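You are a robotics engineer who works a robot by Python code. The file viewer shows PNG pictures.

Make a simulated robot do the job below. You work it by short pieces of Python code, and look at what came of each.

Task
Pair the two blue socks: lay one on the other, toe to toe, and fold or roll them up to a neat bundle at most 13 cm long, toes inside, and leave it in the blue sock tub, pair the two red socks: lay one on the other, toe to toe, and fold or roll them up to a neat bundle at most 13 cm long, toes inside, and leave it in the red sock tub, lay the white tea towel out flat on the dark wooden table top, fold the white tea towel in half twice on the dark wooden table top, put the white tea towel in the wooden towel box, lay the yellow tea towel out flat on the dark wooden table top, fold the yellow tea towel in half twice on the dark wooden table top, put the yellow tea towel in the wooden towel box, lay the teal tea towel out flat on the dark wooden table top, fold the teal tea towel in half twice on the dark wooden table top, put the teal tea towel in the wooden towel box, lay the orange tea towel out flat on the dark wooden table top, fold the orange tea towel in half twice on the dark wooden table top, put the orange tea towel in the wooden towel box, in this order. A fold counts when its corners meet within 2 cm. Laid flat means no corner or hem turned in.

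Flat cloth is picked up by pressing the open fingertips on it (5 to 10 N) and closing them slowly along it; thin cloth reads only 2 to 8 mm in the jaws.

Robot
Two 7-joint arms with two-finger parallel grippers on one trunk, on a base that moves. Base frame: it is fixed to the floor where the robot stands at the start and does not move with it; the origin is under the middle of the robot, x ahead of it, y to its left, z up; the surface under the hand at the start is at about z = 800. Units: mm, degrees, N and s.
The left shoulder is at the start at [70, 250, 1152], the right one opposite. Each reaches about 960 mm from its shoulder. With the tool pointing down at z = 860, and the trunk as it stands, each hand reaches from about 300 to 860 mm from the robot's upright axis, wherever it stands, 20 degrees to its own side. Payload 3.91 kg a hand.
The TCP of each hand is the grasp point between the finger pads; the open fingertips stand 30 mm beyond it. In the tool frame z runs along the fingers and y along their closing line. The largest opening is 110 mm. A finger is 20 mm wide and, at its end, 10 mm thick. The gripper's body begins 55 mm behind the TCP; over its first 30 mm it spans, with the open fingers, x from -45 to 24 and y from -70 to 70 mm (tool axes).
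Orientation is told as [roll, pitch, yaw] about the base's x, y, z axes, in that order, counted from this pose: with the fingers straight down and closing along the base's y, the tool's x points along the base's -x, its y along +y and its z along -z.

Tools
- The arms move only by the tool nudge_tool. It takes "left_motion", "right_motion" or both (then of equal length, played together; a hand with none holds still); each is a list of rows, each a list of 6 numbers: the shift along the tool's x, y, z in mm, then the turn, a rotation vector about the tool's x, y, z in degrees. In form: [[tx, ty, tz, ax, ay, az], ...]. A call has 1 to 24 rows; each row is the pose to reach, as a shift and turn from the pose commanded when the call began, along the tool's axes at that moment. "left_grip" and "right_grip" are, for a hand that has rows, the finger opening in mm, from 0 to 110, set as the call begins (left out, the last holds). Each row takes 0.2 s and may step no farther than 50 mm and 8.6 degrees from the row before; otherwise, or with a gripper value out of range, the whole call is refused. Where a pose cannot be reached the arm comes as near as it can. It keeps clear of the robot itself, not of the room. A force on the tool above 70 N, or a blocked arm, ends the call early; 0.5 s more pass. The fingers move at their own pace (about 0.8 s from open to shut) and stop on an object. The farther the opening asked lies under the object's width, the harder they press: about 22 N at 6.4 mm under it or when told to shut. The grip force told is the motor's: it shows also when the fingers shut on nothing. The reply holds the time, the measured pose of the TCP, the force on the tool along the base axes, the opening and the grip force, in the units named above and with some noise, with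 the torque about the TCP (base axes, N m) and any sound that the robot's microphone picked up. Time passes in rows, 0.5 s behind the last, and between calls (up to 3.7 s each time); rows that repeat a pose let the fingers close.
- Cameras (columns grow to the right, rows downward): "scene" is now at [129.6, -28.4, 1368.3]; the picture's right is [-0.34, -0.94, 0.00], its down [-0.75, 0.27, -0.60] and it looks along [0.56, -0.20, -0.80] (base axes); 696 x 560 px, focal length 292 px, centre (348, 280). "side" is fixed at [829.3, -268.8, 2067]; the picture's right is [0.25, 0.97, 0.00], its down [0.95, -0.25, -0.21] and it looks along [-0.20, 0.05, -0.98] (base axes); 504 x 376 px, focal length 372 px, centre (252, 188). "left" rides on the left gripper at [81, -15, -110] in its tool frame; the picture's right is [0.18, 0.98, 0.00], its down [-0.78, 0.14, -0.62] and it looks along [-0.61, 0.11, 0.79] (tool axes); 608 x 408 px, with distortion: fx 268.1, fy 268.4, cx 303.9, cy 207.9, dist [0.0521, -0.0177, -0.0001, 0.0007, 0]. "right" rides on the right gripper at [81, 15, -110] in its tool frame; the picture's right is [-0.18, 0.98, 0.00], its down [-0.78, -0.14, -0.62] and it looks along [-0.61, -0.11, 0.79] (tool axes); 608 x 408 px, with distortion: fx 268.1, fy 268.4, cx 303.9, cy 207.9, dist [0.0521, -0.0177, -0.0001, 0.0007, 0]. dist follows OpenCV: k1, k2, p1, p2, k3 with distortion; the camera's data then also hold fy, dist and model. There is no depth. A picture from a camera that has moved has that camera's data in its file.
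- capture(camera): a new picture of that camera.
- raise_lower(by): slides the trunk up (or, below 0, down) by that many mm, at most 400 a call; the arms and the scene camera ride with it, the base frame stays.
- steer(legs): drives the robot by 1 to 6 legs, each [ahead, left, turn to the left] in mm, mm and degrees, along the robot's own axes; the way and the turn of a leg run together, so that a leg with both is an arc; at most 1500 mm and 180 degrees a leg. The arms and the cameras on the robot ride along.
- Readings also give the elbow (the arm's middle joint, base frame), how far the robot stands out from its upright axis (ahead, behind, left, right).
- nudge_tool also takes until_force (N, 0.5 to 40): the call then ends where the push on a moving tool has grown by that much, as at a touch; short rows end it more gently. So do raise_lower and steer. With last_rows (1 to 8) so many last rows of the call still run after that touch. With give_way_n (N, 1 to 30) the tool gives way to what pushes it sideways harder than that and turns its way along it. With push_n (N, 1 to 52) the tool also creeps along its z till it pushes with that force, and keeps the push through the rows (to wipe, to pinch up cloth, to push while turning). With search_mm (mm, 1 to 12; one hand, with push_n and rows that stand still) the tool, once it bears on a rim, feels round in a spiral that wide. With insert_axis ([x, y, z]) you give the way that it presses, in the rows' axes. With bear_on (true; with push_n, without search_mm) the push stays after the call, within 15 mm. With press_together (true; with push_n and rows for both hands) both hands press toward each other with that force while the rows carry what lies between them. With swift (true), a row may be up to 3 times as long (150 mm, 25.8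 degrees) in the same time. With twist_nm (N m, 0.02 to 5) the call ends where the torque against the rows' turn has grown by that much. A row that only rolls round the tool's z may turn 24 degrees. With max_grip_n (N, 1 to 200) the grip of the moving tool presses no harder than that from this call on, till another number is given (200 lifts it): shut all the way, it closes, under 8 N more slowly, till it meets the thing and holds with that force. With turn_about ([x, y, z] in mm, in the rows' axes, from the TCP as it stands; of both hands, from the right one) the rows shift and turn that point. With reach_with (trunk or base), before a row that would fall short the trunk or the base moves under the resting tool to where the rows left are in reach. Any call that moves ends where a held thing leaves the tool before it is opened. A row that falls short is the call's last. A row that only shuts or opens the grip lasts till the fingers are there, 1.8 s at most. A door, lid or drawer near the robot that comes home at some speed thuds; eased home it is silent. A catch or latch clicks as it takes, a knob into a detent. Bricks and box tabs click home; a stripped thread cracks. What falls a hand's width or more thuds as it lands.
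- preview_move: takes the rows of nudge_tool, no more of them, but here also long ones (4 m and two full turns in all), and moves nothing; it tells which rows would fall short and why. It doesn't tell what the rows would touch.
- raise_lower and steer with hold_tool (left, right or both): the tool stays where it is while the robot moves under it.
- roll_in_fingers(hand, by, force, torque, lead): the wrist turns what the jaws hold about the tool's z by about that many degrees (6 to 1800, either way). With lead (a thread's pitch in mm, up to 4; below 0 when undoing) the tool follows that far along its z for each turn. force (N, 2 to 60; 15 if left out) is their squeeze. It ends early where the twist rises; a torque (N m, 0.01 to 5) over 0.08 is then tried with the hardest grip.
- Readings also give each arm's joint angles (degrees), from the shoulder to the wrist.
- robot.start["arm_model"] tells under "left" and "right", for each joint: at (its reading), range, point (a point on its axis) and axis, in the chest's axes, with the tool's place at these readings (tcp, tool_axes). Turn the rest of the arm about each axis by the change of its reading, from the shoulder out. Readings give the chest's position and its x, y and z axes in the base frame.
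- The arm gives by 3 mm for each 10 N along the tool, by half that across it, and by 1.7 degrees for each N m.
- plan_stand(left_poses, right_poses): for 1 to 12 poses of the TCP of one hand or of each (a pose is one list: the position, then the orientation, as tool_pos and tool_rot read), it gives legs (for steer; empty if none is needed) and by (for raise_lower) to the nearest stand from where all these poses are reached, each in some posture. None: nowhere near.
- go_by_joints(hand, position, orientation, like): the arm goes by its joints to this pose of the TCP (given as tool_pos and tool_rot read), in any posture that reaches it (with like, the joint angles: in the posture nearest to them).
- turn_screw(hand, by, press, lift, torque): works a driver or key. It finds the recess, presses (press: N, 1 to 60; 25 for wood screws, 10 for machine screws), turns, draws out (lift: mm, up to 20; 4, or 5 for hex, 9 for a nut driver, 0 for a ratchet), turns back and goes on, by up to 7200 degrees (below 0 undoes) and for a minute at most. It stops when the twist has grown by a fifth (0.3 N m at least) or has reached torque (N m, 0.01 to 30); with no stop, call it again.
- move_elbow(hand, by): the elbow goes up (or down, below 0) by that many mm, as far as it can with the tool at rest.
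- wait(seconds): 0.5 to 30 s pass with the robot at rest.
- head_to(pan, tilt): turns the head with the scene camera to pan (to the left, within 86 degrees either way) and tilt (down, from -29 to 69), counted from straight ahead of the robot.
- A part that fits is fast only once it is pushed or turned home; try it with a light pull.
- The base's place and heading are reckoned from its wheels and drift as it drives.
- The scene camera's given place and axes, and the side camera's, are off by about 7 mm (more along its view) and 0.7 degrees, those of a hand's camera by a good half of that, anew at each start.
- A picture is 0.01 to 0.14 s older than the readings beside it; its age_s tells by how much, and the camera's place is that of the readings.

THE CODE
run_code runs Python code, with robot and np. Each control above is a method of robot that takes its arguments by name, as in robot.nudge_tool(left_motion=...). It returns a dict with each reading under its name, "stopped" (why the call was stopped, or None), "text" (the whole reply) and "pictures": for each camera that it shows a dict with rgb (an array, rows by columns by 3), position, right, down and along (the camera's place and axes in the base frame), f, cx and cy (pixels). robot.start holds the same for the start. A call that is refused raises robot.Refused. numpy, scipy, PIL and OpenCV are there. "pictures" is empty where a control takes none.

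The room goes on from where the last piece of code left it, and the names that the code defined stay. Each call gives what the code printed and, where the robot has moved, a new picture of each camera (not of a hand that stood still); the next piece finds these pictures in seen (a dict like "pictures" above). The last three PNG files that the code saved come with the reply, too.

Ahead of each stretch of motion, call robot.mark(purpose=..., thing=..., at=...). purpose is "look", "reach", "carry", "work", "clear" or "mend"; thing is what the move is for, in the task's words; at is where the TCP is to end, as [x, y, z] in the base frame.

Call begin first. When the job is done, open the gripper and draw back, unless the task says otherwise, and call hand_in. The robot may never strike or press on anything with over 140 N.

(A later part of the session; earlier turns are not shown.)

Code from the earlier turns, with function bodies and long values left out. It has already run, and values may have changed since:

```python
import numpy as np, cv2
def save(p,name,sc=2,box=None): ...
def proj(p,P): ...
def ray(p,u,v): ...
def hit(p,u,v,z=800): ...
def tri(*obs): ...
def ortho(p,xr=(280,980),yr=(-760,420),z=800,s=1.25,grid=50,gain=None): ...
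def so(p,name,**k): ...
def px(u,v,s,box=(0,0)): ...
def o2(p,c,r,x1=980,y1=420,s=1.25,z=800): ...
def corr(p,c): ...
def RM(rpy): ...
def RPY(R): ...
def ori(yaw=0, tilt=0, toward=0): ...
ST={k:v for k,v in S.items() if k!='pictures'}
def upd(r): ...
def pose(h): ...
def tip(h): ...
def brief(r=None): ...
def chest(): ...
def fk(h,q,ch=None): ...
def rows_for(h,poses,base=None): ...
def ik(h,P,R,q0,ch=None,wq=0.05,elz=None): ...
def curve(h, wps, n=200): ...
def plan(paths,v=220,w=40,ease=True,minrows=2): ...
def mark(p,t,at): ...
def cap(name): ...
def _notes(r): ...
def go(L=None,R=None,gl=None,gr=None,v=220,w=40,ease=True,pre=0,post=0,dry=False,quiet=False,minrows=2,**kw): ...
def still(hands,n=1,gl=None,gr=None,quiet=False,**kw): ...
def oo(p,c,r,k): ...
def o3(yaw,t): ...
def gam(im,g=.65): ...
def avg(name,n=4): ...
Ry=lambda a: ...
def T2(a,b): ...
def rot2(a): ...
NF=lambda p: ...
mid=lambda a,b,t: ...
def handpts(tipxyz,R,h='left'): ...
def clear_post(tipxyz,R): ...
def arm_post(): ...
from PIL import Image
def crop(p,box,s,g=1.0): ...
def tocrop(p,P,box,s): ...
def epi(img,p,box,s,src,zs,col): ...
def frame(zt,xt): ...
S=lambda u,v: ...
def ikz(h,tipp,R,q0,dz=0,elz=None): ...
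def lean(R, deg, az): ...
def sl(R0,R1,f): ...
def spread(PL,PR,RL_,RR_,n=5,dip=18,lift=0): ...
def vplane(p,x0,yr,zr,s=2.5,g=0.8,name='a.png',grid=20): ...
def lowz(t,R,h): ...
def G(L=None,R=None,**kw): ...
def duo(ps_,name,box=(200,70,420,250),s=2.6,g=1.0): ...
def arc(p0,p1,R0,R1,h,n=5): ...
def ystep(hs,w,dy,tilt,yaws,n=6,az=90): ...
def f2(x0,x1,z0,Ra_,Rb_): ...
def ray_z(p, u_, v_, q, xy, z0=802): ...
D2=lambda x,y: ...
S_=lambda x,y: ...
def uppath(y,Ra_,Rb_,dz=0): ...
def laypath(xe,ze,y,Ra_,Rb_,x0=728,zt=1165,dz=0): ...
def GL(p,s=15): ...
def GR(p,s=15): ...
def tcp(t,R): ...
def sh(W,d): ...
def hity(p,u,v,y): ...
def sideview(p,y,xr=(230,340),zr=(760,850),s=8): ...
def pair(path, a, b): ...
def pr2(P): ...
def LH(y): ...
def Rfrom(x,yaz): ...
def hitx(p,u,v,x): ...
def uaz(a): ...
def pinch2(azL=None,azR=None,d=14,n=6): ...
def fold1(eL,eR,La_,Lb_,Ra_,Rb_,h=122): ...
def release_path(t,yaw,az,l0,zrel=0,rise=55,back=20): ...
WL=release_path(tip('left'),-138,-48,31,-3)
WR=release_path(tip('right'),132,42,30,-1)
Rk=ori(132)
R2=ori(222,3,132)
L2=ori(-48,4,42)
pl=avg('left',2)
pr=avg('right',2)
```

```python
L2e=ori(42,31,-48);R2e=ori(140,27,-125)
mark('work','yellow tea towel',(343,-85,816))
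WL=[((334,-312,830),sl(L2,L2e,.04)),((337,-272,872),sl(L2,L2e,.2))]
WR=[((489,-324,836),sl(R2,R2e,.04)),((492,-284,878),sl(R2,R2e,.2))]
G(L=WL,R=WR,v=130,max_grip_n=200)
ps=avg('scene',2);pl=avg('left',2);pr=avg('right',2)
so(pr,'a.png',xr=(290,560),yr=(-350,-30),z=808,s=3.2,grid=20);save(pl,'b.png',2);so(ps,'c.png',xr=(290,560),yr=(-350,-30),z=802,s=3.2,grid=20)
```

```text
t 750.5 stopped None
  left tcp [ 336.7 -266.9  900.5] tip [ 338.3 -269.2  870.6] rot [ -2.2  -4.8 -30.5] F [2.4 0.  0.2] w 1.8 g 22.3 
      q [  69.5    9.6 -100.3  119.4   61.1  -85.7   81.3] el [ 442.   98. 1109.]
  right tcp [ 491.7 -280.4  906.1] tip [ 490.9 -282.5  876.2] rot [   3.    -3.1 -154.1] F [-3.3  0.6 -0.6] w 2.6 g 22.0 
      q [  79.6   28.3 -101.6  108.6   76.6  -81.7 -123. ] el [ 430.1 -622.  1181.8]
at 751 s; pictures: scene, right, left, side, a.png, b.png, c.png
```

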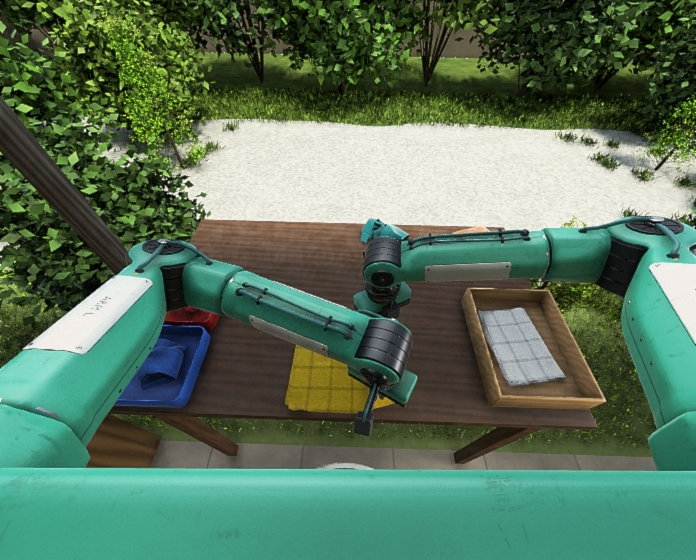

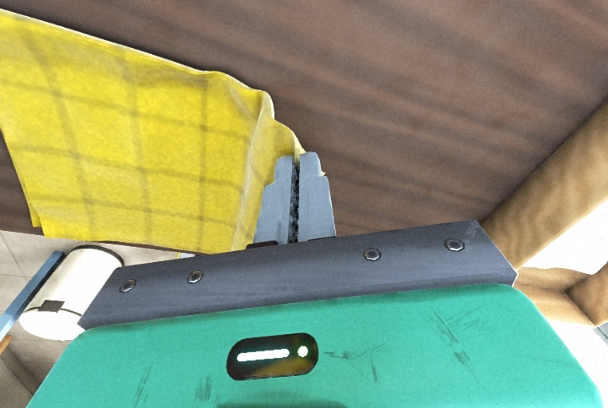

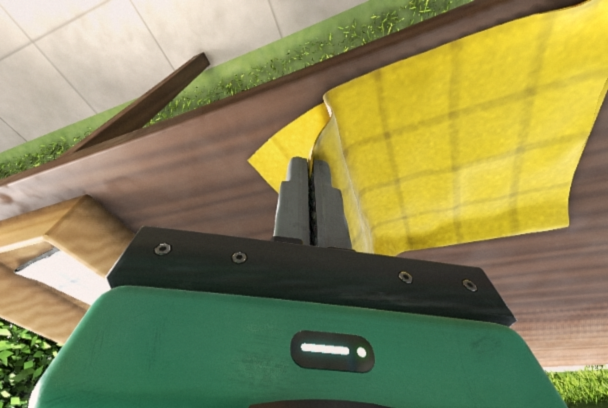

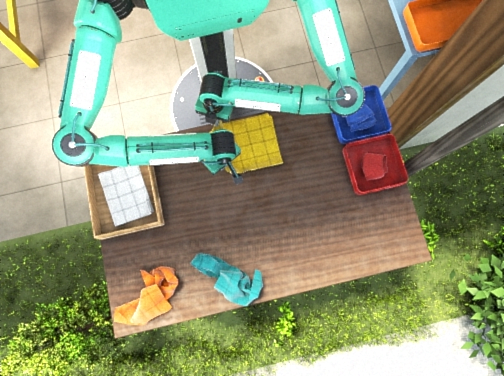

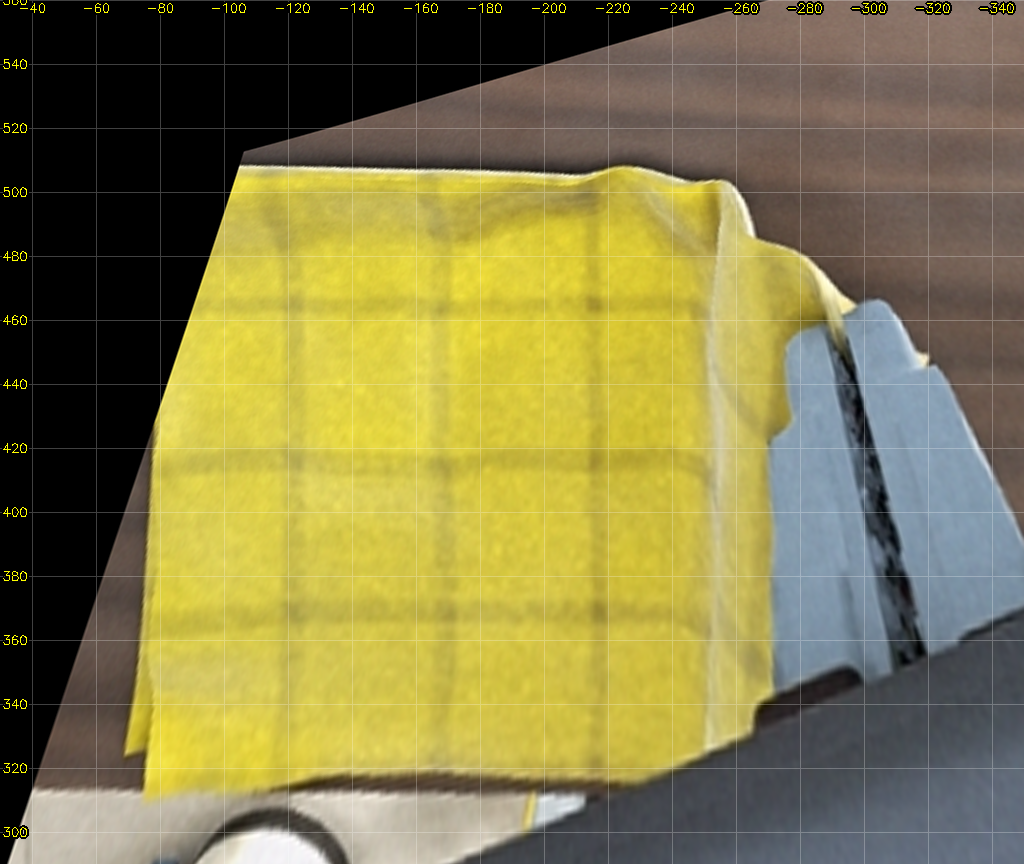

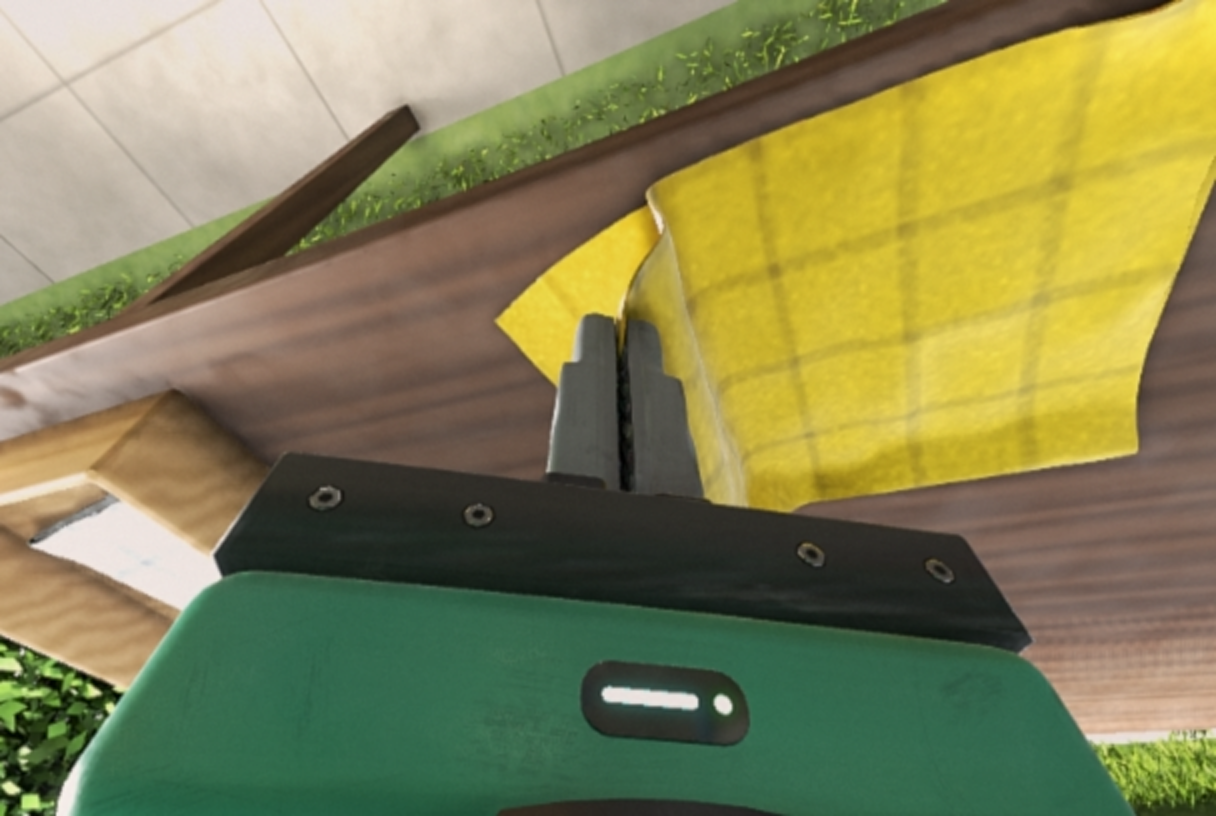

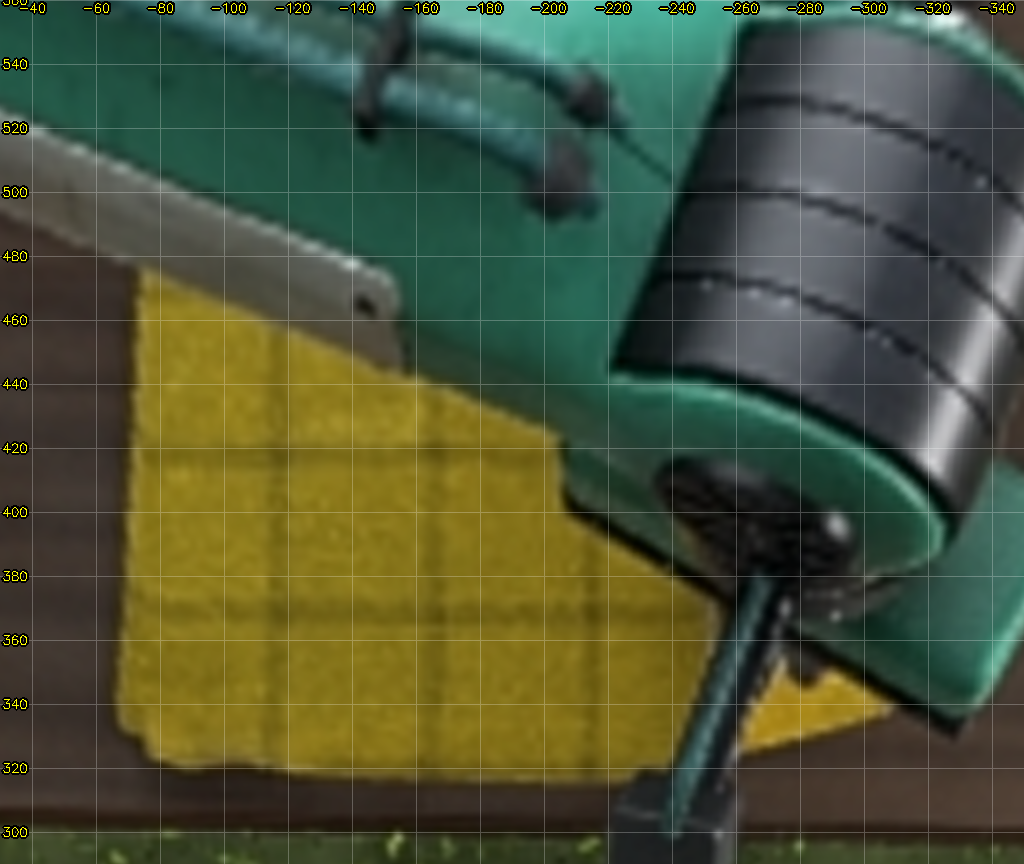

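```python
print(hit(pl,569,226,801))
eL=np.array((341.5,-86,817.));eR=np.array((493,-91,824.))
WL=[((339,-205,892),sl(L2,L2e,.48)),((341,-132,864),sl(L2,L2e,.8)),(eL,L2e)]
WR=[((491,-212,898),sl(R2,R2e,.48)),((492,-138,870),sl(R2,R2e,.8)),(eR,R2e)]
G(L=WL,R=WR,v=130)
ps=avg('scene');pl=avg('left',2);pr=avg('right',2)
so(ps,'a.png',xr=(290,560),yr=(-320,-30),z=803,s=3.4,grid=20)
Image.fromarray(np.hstack([crop(pl,(100,0,400,240),2.4,1.2),crop(pr,(200,0,500,240),2.4,1.2)])).save('b.png')
```

```text
[527.5 -63.4 801. ]
t 753.9 stopped None
  left tcp [329.8 -75.8 842.8] tip [340.  -87.2 817. ] rot [-30.7   0.1  42.1] F [0.  0.3 0.7] w 1.8 g 22.4 
      q [ 40.4  53.8 -92.6 138.1  16.7 -61.7 135.9] el [ 231.9  361.  1058.1]
  right tcp [501.8 -80.2 850.9] tip [494.  -91.2 824.1] rot [ 26.6   2.1 140.4] F [-0.7  0.  -0.9] w 2.6 g 22.3 
      q [  71.7  -11.2 -101.6   60.7   87.1  -99.4  -64.6] el [ 441.  -352.  1125.1]
at 754 s; pictures: scene, right, left, side, a.png, b.png
```

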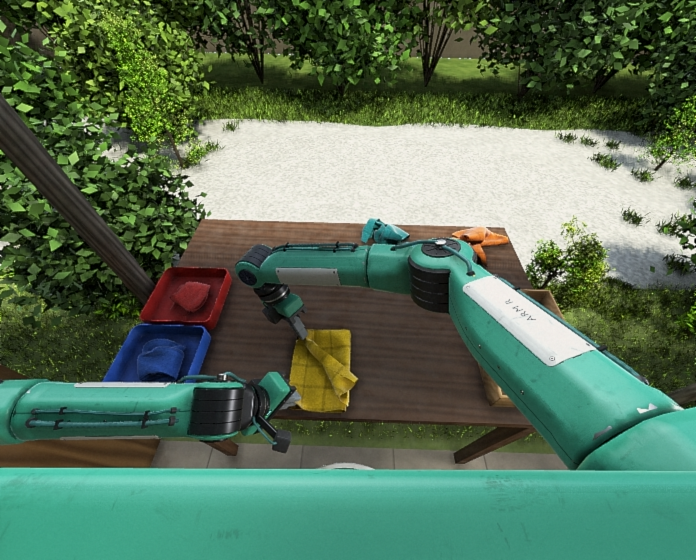

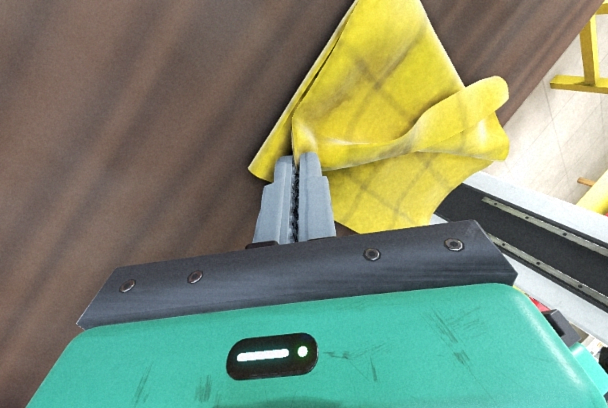

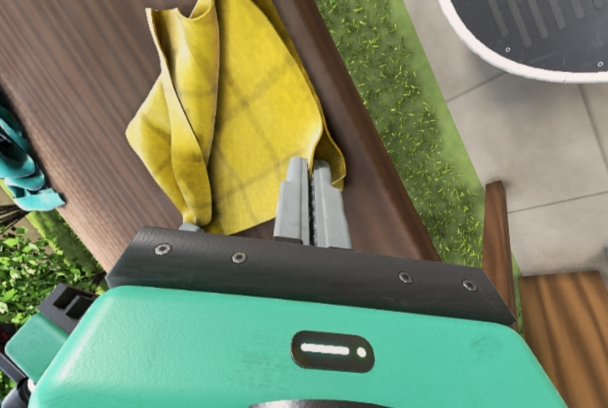

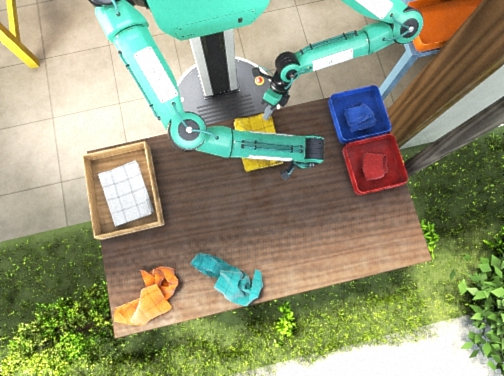

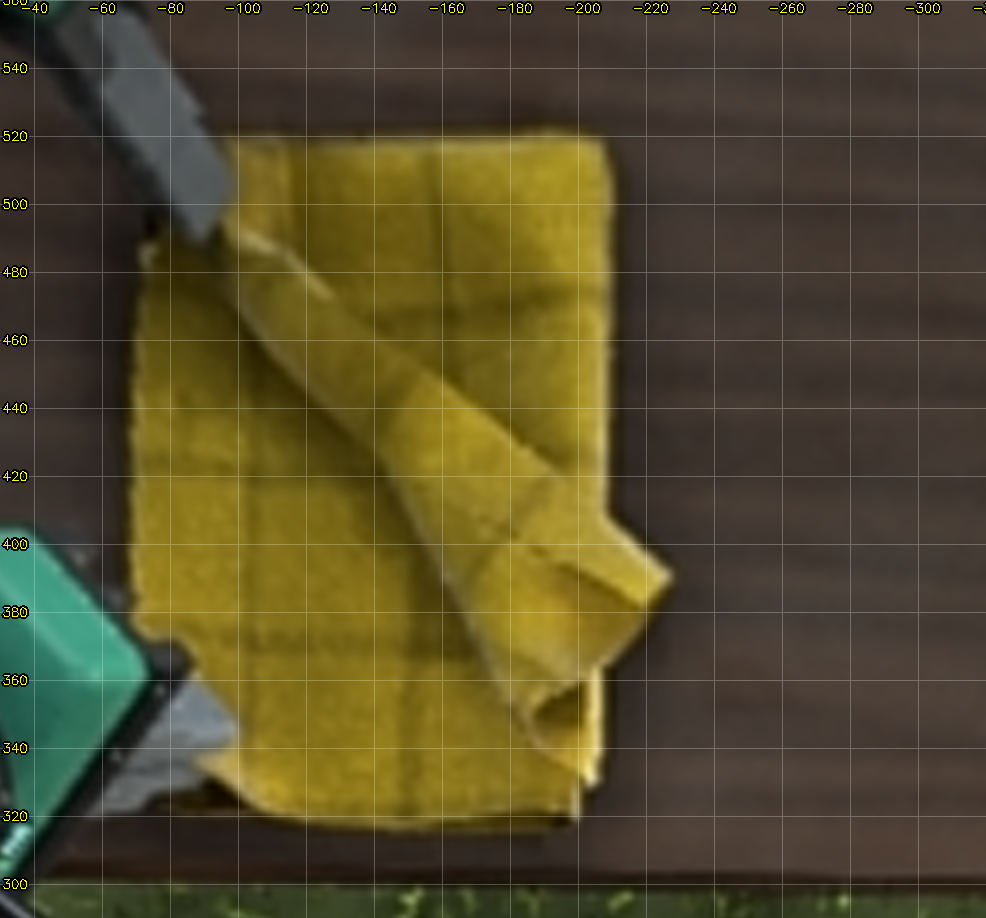

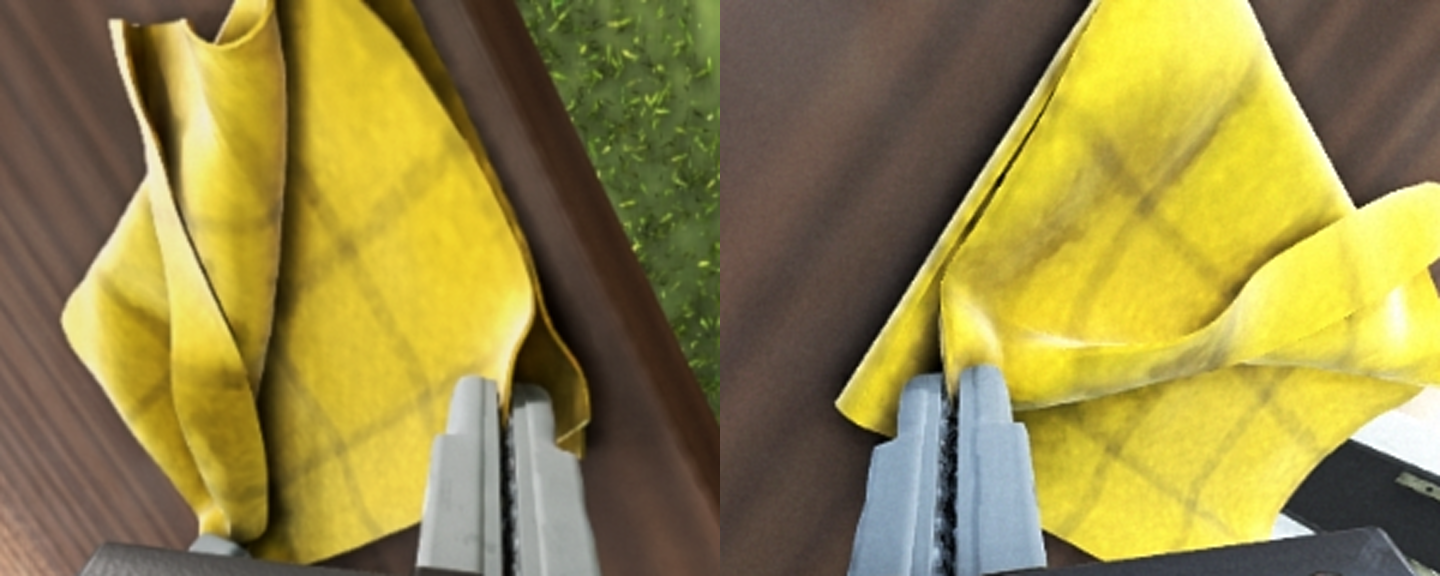

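```python
Image.fromarray(np.hstack([crop(ps,(315,350,370,410),9,.9),crop(pl,(130,0,230,108),5,1.2),crop(pr,(420,60,520,168),5,1.6)])).save('a.png')
```

```text
at 754 s; pictures: a.png
```

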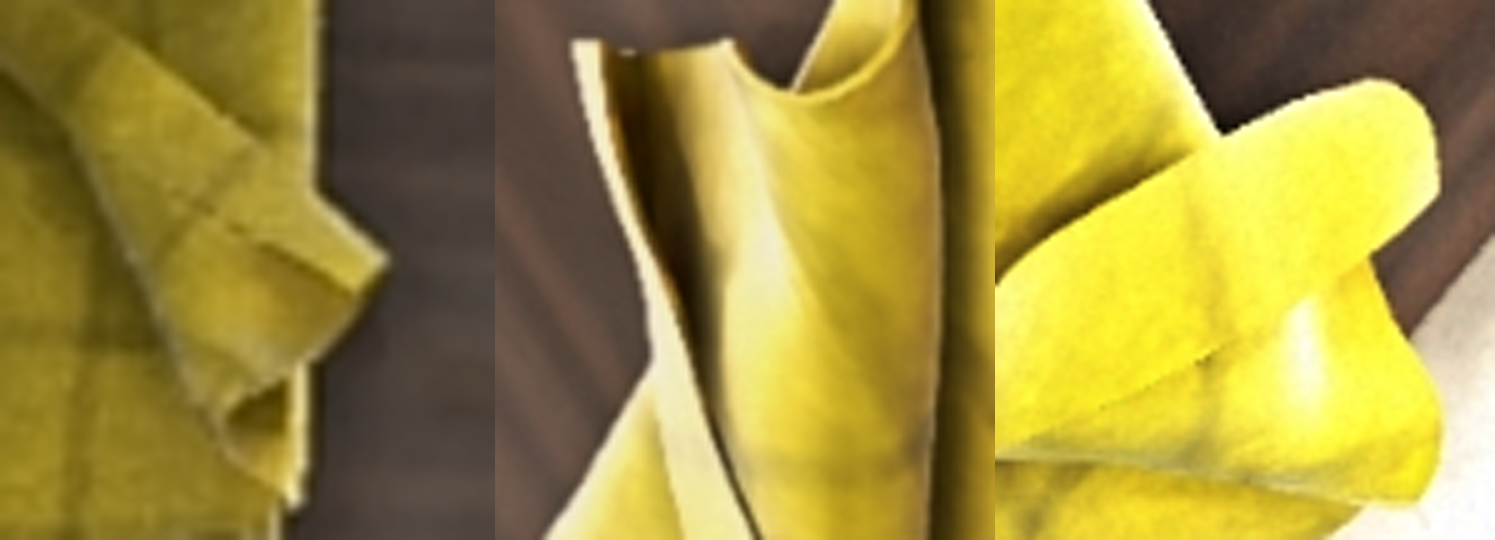

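```python
C,e=tri((ps,354,382),(pl,150.5,8),(pr,507.8,97.5));print(C,e)
print(tri((ps,357.5,378.5),(pl,145,8),(pr,503,79)))
print(tri((ps,354,382),(pl,150.5,8)),tri((pl,150.5,8),(pr,507.8,97.5)))
# point on the side edge, at the grid line 50 from the hem
print(tri((ps,337.5,372.5),(pr,462.5,130)))
print(tri((ps,337.5,372.5),(pl,167,60)))
```

```text
[ 372.5 -217.4  824.4] [1.7242355508108902, 1.1928854870091834, 1.0575343246960582]
(array([ 382.7, -225.4,  818.5]), [1.8947349515806675, 0.9330351127780129, 1.3897371561536622])
(array([ 374.7, -218.8,  821.3]), [0.5735632306703945, 0.5735632306704243]) (array([ 371.2, -216.8,  824.2]), [0.3103232128429822, 0.31032321284302733])
(array([ 393.7, -178.7,  826.2]), [2.3458633853204027, 2.3458633853204383])
(array([ 387.1, -186.6,  828.5]), [8.252010765374239, 8.252010765374107])
at 754 s; pictures: none, as the robot has not moved
```

```python
print(hit(pr,248.5,167,812))
L3=ori(58,18,58)
g3=np.array((384,-205,811.))
mark('reach','yellow tea towel',g3)
WL=release_path(tip('left'),42,-48,31,-2,back=8)+[((350,-170,880),ori(52,10,58)),(g3-45*L3[:,2],L3)]
G(L=WL,gl=28,v=110,w=35,pre=1)
ps=avg('scene',2);pl=avg('left',2);pr=avg('right',2)
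Image.fromarray(np.hstack([crop(pl,(200,60,400,240),3.5,1.2),crop(pr,(380,40,580,220),3.5,1.6)])).save('b.png')
so(ps,'a.png',xr=(290,560),yr=(-320,-30),z=803,s=3.4,grid=20)
```

```text
[513.8 -74.5 812. ]
t 758.1 stopped None
  left tcp [ 371.7 -225.4  882.1] tip [ 376.6 -217.4  853.6] rot [  0.2 -18.2  58. ] F [0.5 0.1 0. ] w 27.8 g 0.1 
      q [  60.4    7.8  -95.   112.9   54.  -111.   162.1] el [ 417.1   85.1 1051.8]
  right tcp [501.8 -80.5 850.9] tip [494.  -91.5 824.1] rot [ 26.6   2.1 140.4] F [-0.5 -0.2 -0.7] w 2.6 g 22.0 
      q [  71.8  -11.3 -101.6   60.8   87.1  -99.5  -64.5] el [ 441.  -352.  1125.1]
at 758 s; pictures: scene, left, side, b.png, a.png
```

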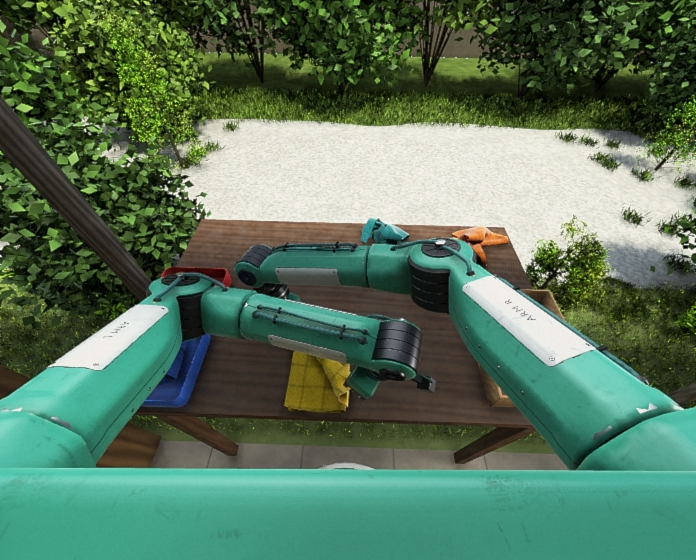

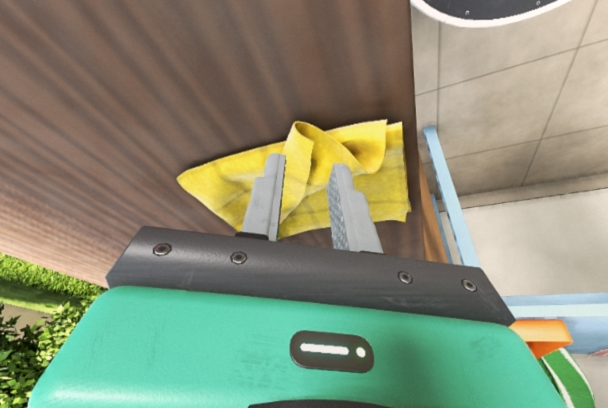

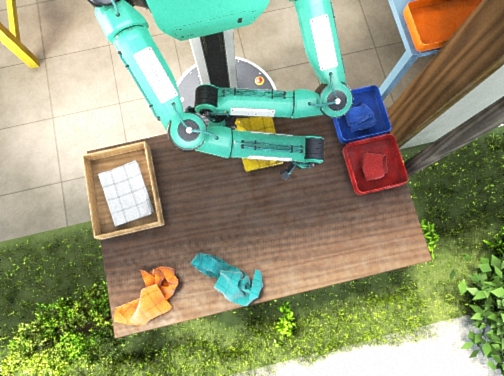

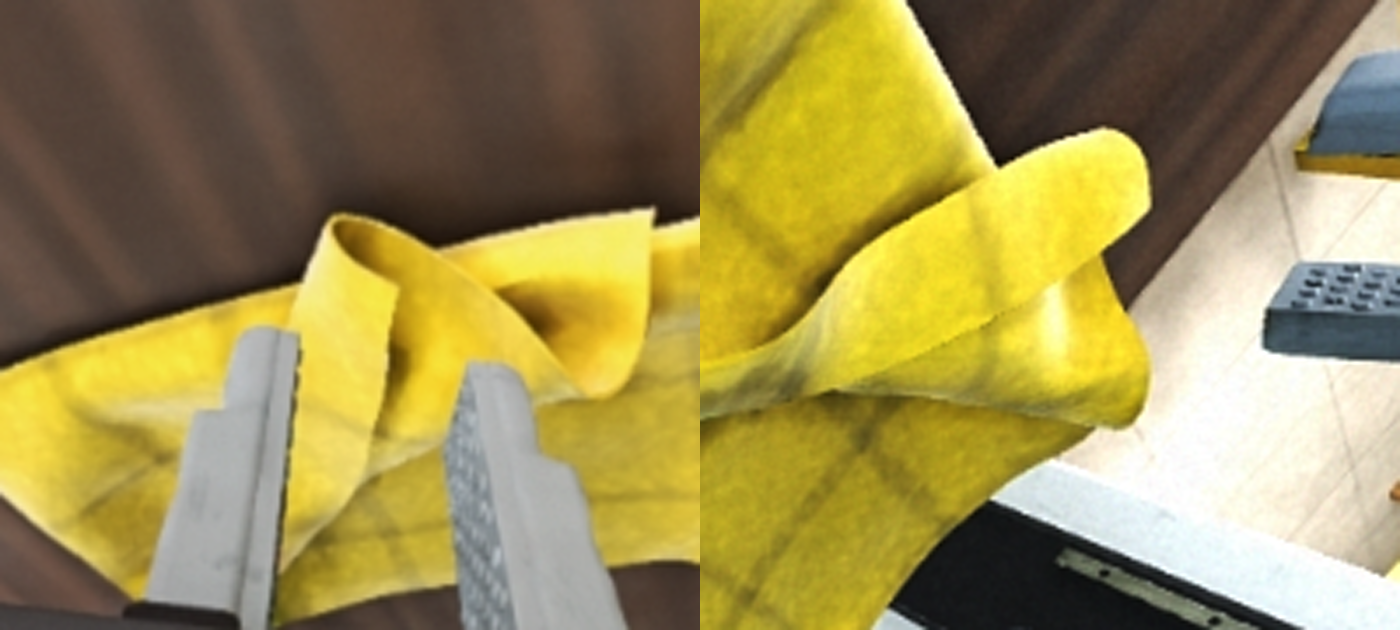

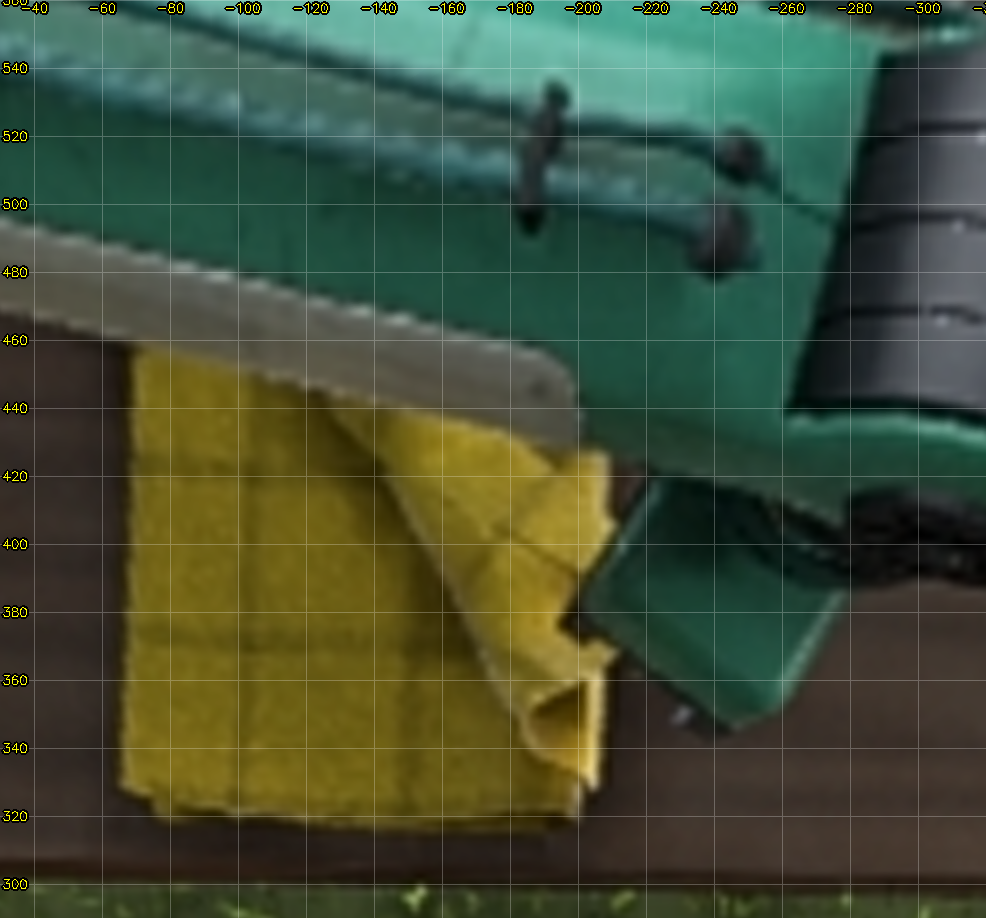

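```python
C,e=tri((pl,313.2,141.8),(pr,507.5,96.6));Rl=pose('left')[1];print(C,e,Rl.T@(C-tip('left')))
D,e=tri((pl,293.5,123.5),(pr,498,77));print(D,e,Rl.T@(D-tip('left')))
```

```text
[ 373.  -217.7  824.4] [0.49782394780384537, 0.49782394780381733] [11.1  2.8 27.1]
[ 383.  -227.3  813.4] [1.815813854472193, 1.8158138544721996] [ 17.3 -10.8  36.6]
at 758 s; pictures: none, as the robot has not moved
```

```python
G(L=[(tip('left')+Rl@np.array([2,-3.5,44]),L3)],v=80,quiet=True)
still(['left'],3,gl=0)
pl=avg('left',2);pr=avg('right',2)
Image.fromarray(np.hstack([crop(pl,(220,60,420,240),3.5,1.2),crop(pr,(400,20,600,200),3.5,1.6)])).save('b.png')
```

```text
t 760.6 stopped None
  left tcp [ 380.3 -216.9  839.5] tip [ 385.4 -209.2  811. ] rot [ -0.4 -17.9  58.1] F [0.6 0.  0.1] w 1.8 g 22.1 
      q [  58.9    9.6  -98.4  110.    49.9 -105.5  160. ] el [ 410.1   97.8 1042. ]
  right tcp [501.8 -80.5 850.9] tip [494.  -91.5 824.1] rot [ 26.6   2.1 140.4] F [-0.7  0.  -0.7] w 2.6 g 22.4 
      q [  71.8  -11.3 -101.6   60.8   87.1  -99.5  -64.5] el [ 441.  -352.  1125.1]
at 761 s; pictures: scene, left, side, b.png
```

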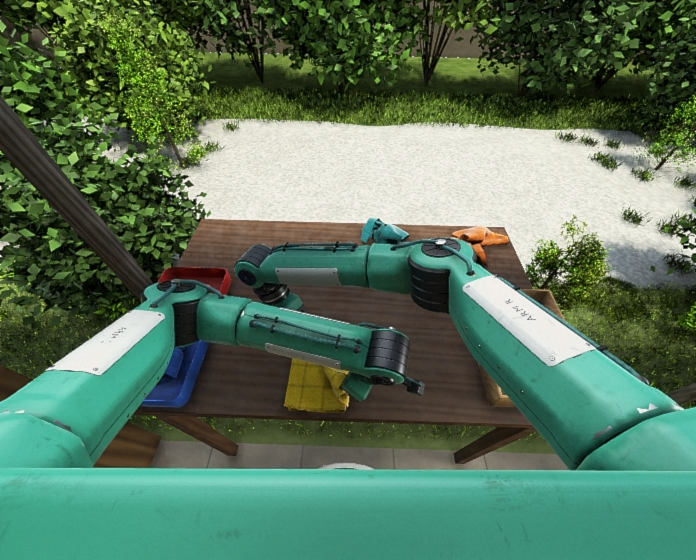

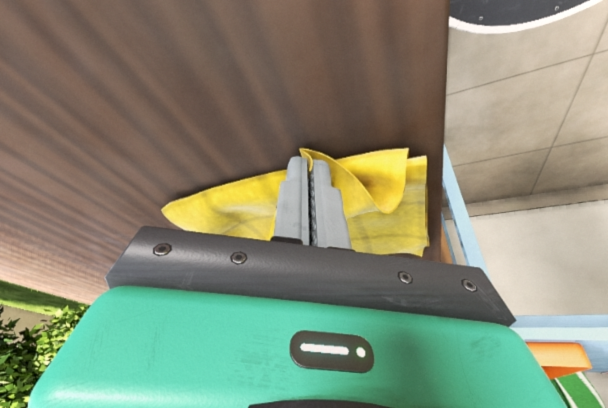

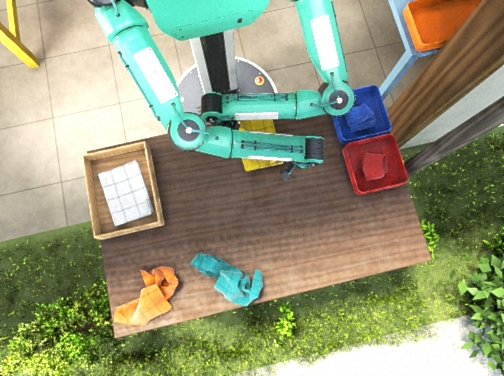

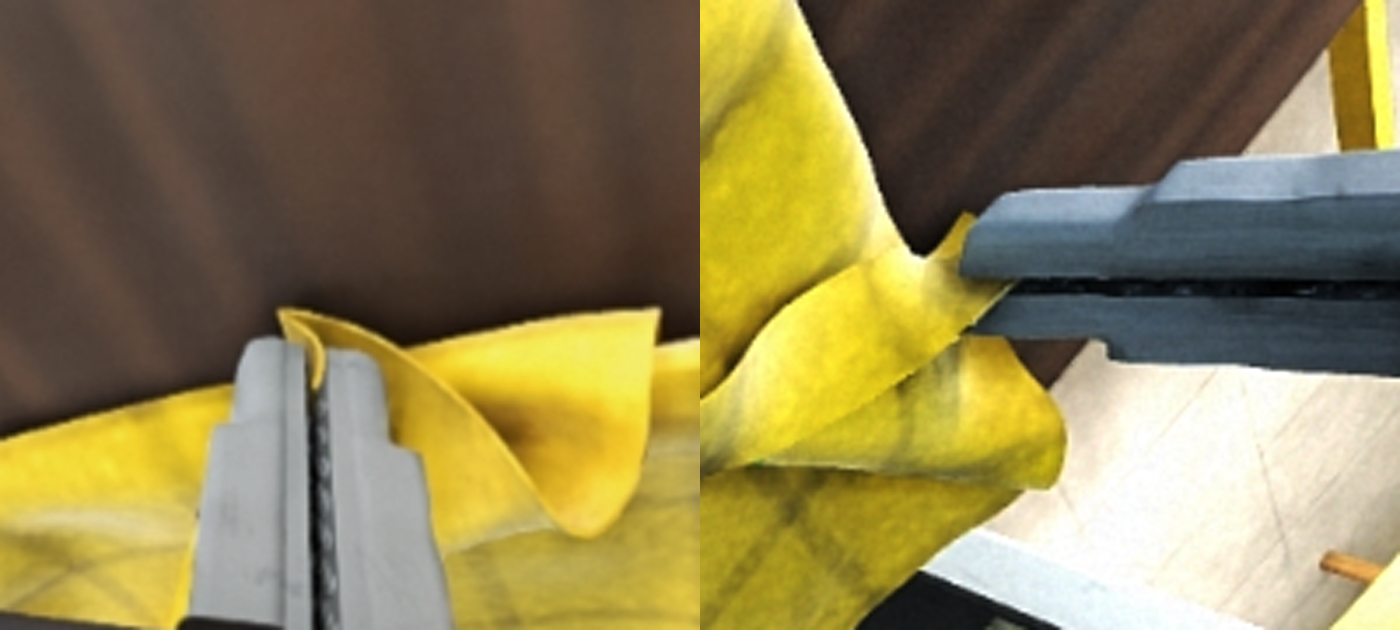

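```python
L3e=ori(36,31,-52)
mark('work','yellow tea towel',(342,-80,819))
G(L=[((380,-192,848),sl(L3,L3e,.15)),((357,-145,870),sl(L3,L3e,.5)),((344,-103,848),sl(L3,L3e,.85)),((342,-80,820),L3e)],v=120)
ps=avg('scene');pl=avg('left',2);pr=avg('right',2)
so(ps,'a.png',xr=(290,560),yr=(-320,-30),z=805,s=3.4,grid=20)
Image.fromarray(np.hstack([crop(pl,(100,0,400,240),2.4,1.2),crop(pr,(200,0,500,240),2.4,1.2)])).save('b.png')
```

```text
t 762.8 stopped None
  left tcp [332.9 -67.7 846.1] tip [342.4 -79.8 820.4] rot [-30.9  -1.   36.4] F [-0.3 -0.1  0.7] w 1.8 g 21.9 
      q [  54.6   54.9 -106.7  138.1   17.6  -55.4  137.4] el [ 265.9  365.9 1103.8]
  right tcp [501.8 -80.3 850.9] tip [494.  -91.3 824.1] rot [ 26.6   2.1 140.4] F [-0.7  0.  -0.9] w 2.6 g 21.8 
      q [  71.8  -11.2 -101.6   60.8   87.1  -99.5  -64.6] el [ 440.8 -353.1 1125. ]
at 763 s; pictures: scene, left, side, a.png, b.png
```

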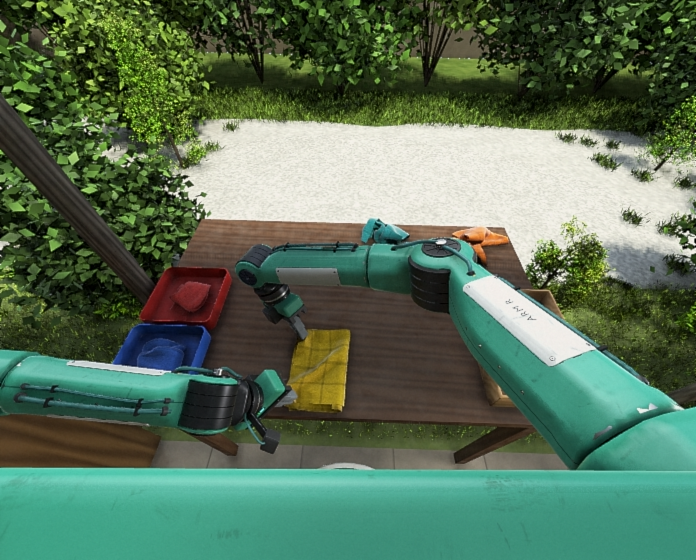

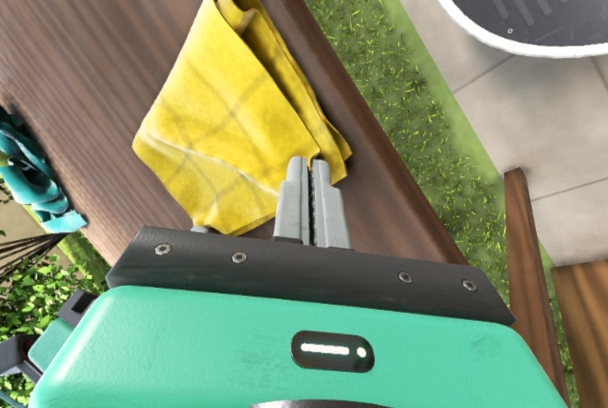

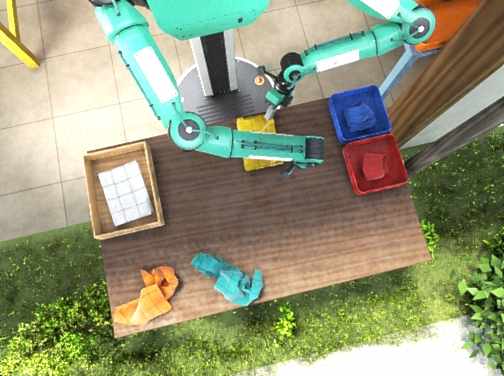

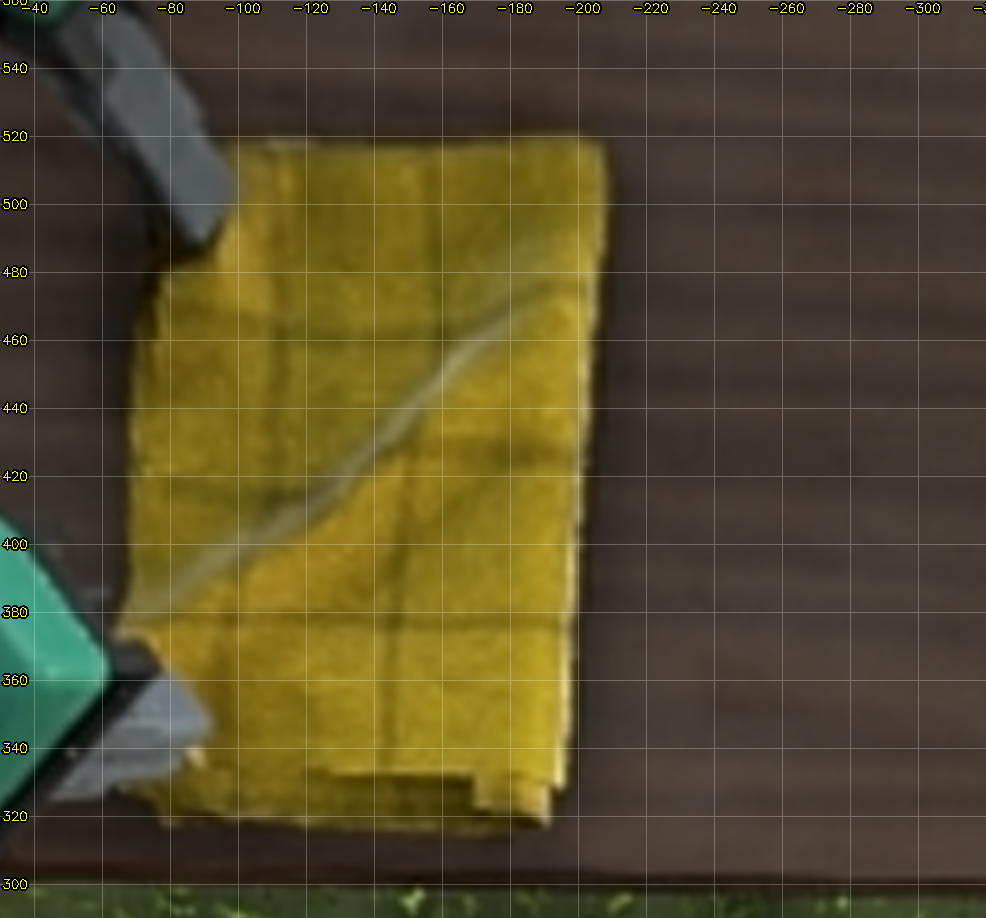

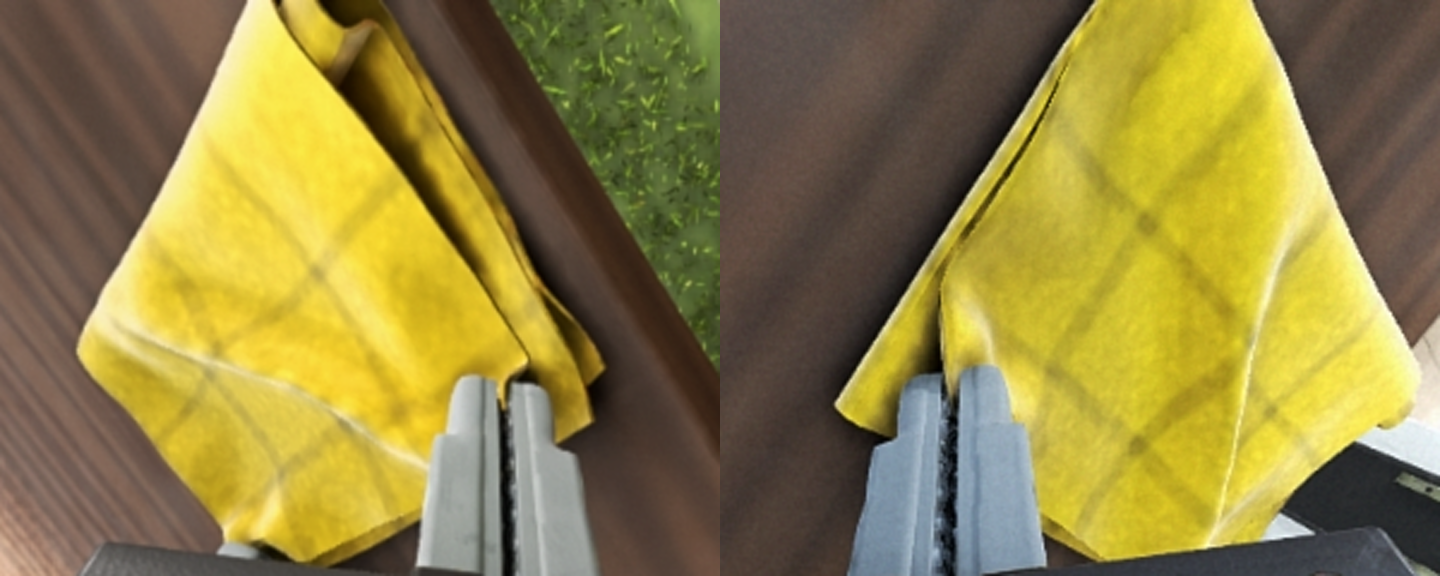

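```python
G(L=[((334,-86,818),L3e)],v=40,quiet=True)
mark('clear','yellow tea towel',(340,-65,870))
WL=release_path(tip('left'),36,-52,31,-1,back=10);WR=release_path(tip('right'),140,-125,27,-1,back=-5)
G(L=WL,R=WR,gl=22,gr=22,v=90,w=35,pre=1)
ps=avg('scene');pl=avg('left');pr=avg('right')
so(ps,'a.png',xr=(290,560),yr=(-280,-30),z=805,s=3.4,grid=20)
Image.fromarray(np.hstack([crop(pl,(120,0,400,220),2.5,1.2),crop(pr,(230,0,510,220),2.5,1.2)])).save('b.png')
```

```text
t 766.6 stopped None
  left tcp [327.8 -64.5 902.5] tip [327.8 -64.6 872.5] rot [-0.2  0.1 36.4] F [0.  0.3 0.3] w 21.8 g 0.0 
      q [  70.1   41.5 -102.4  137.4   60.6  -84.2  135.1] el [ 362.1  301.  1139.9]
  right tcp [504.5 -69.7 908.7] tip [504.4 -69.9 878.7] rot [  0.4   0.  140.2] F [-0.6  0.5 -0.5] w 21.6 g 0.1 
      q [ 76.6   0.7 -96.9  85.7  77.1 -82.4 -53.1] el [ 463.1 -433.9 1156.1]
at 767 s; pictures: scene, right, left, side, a.png, b.png
```

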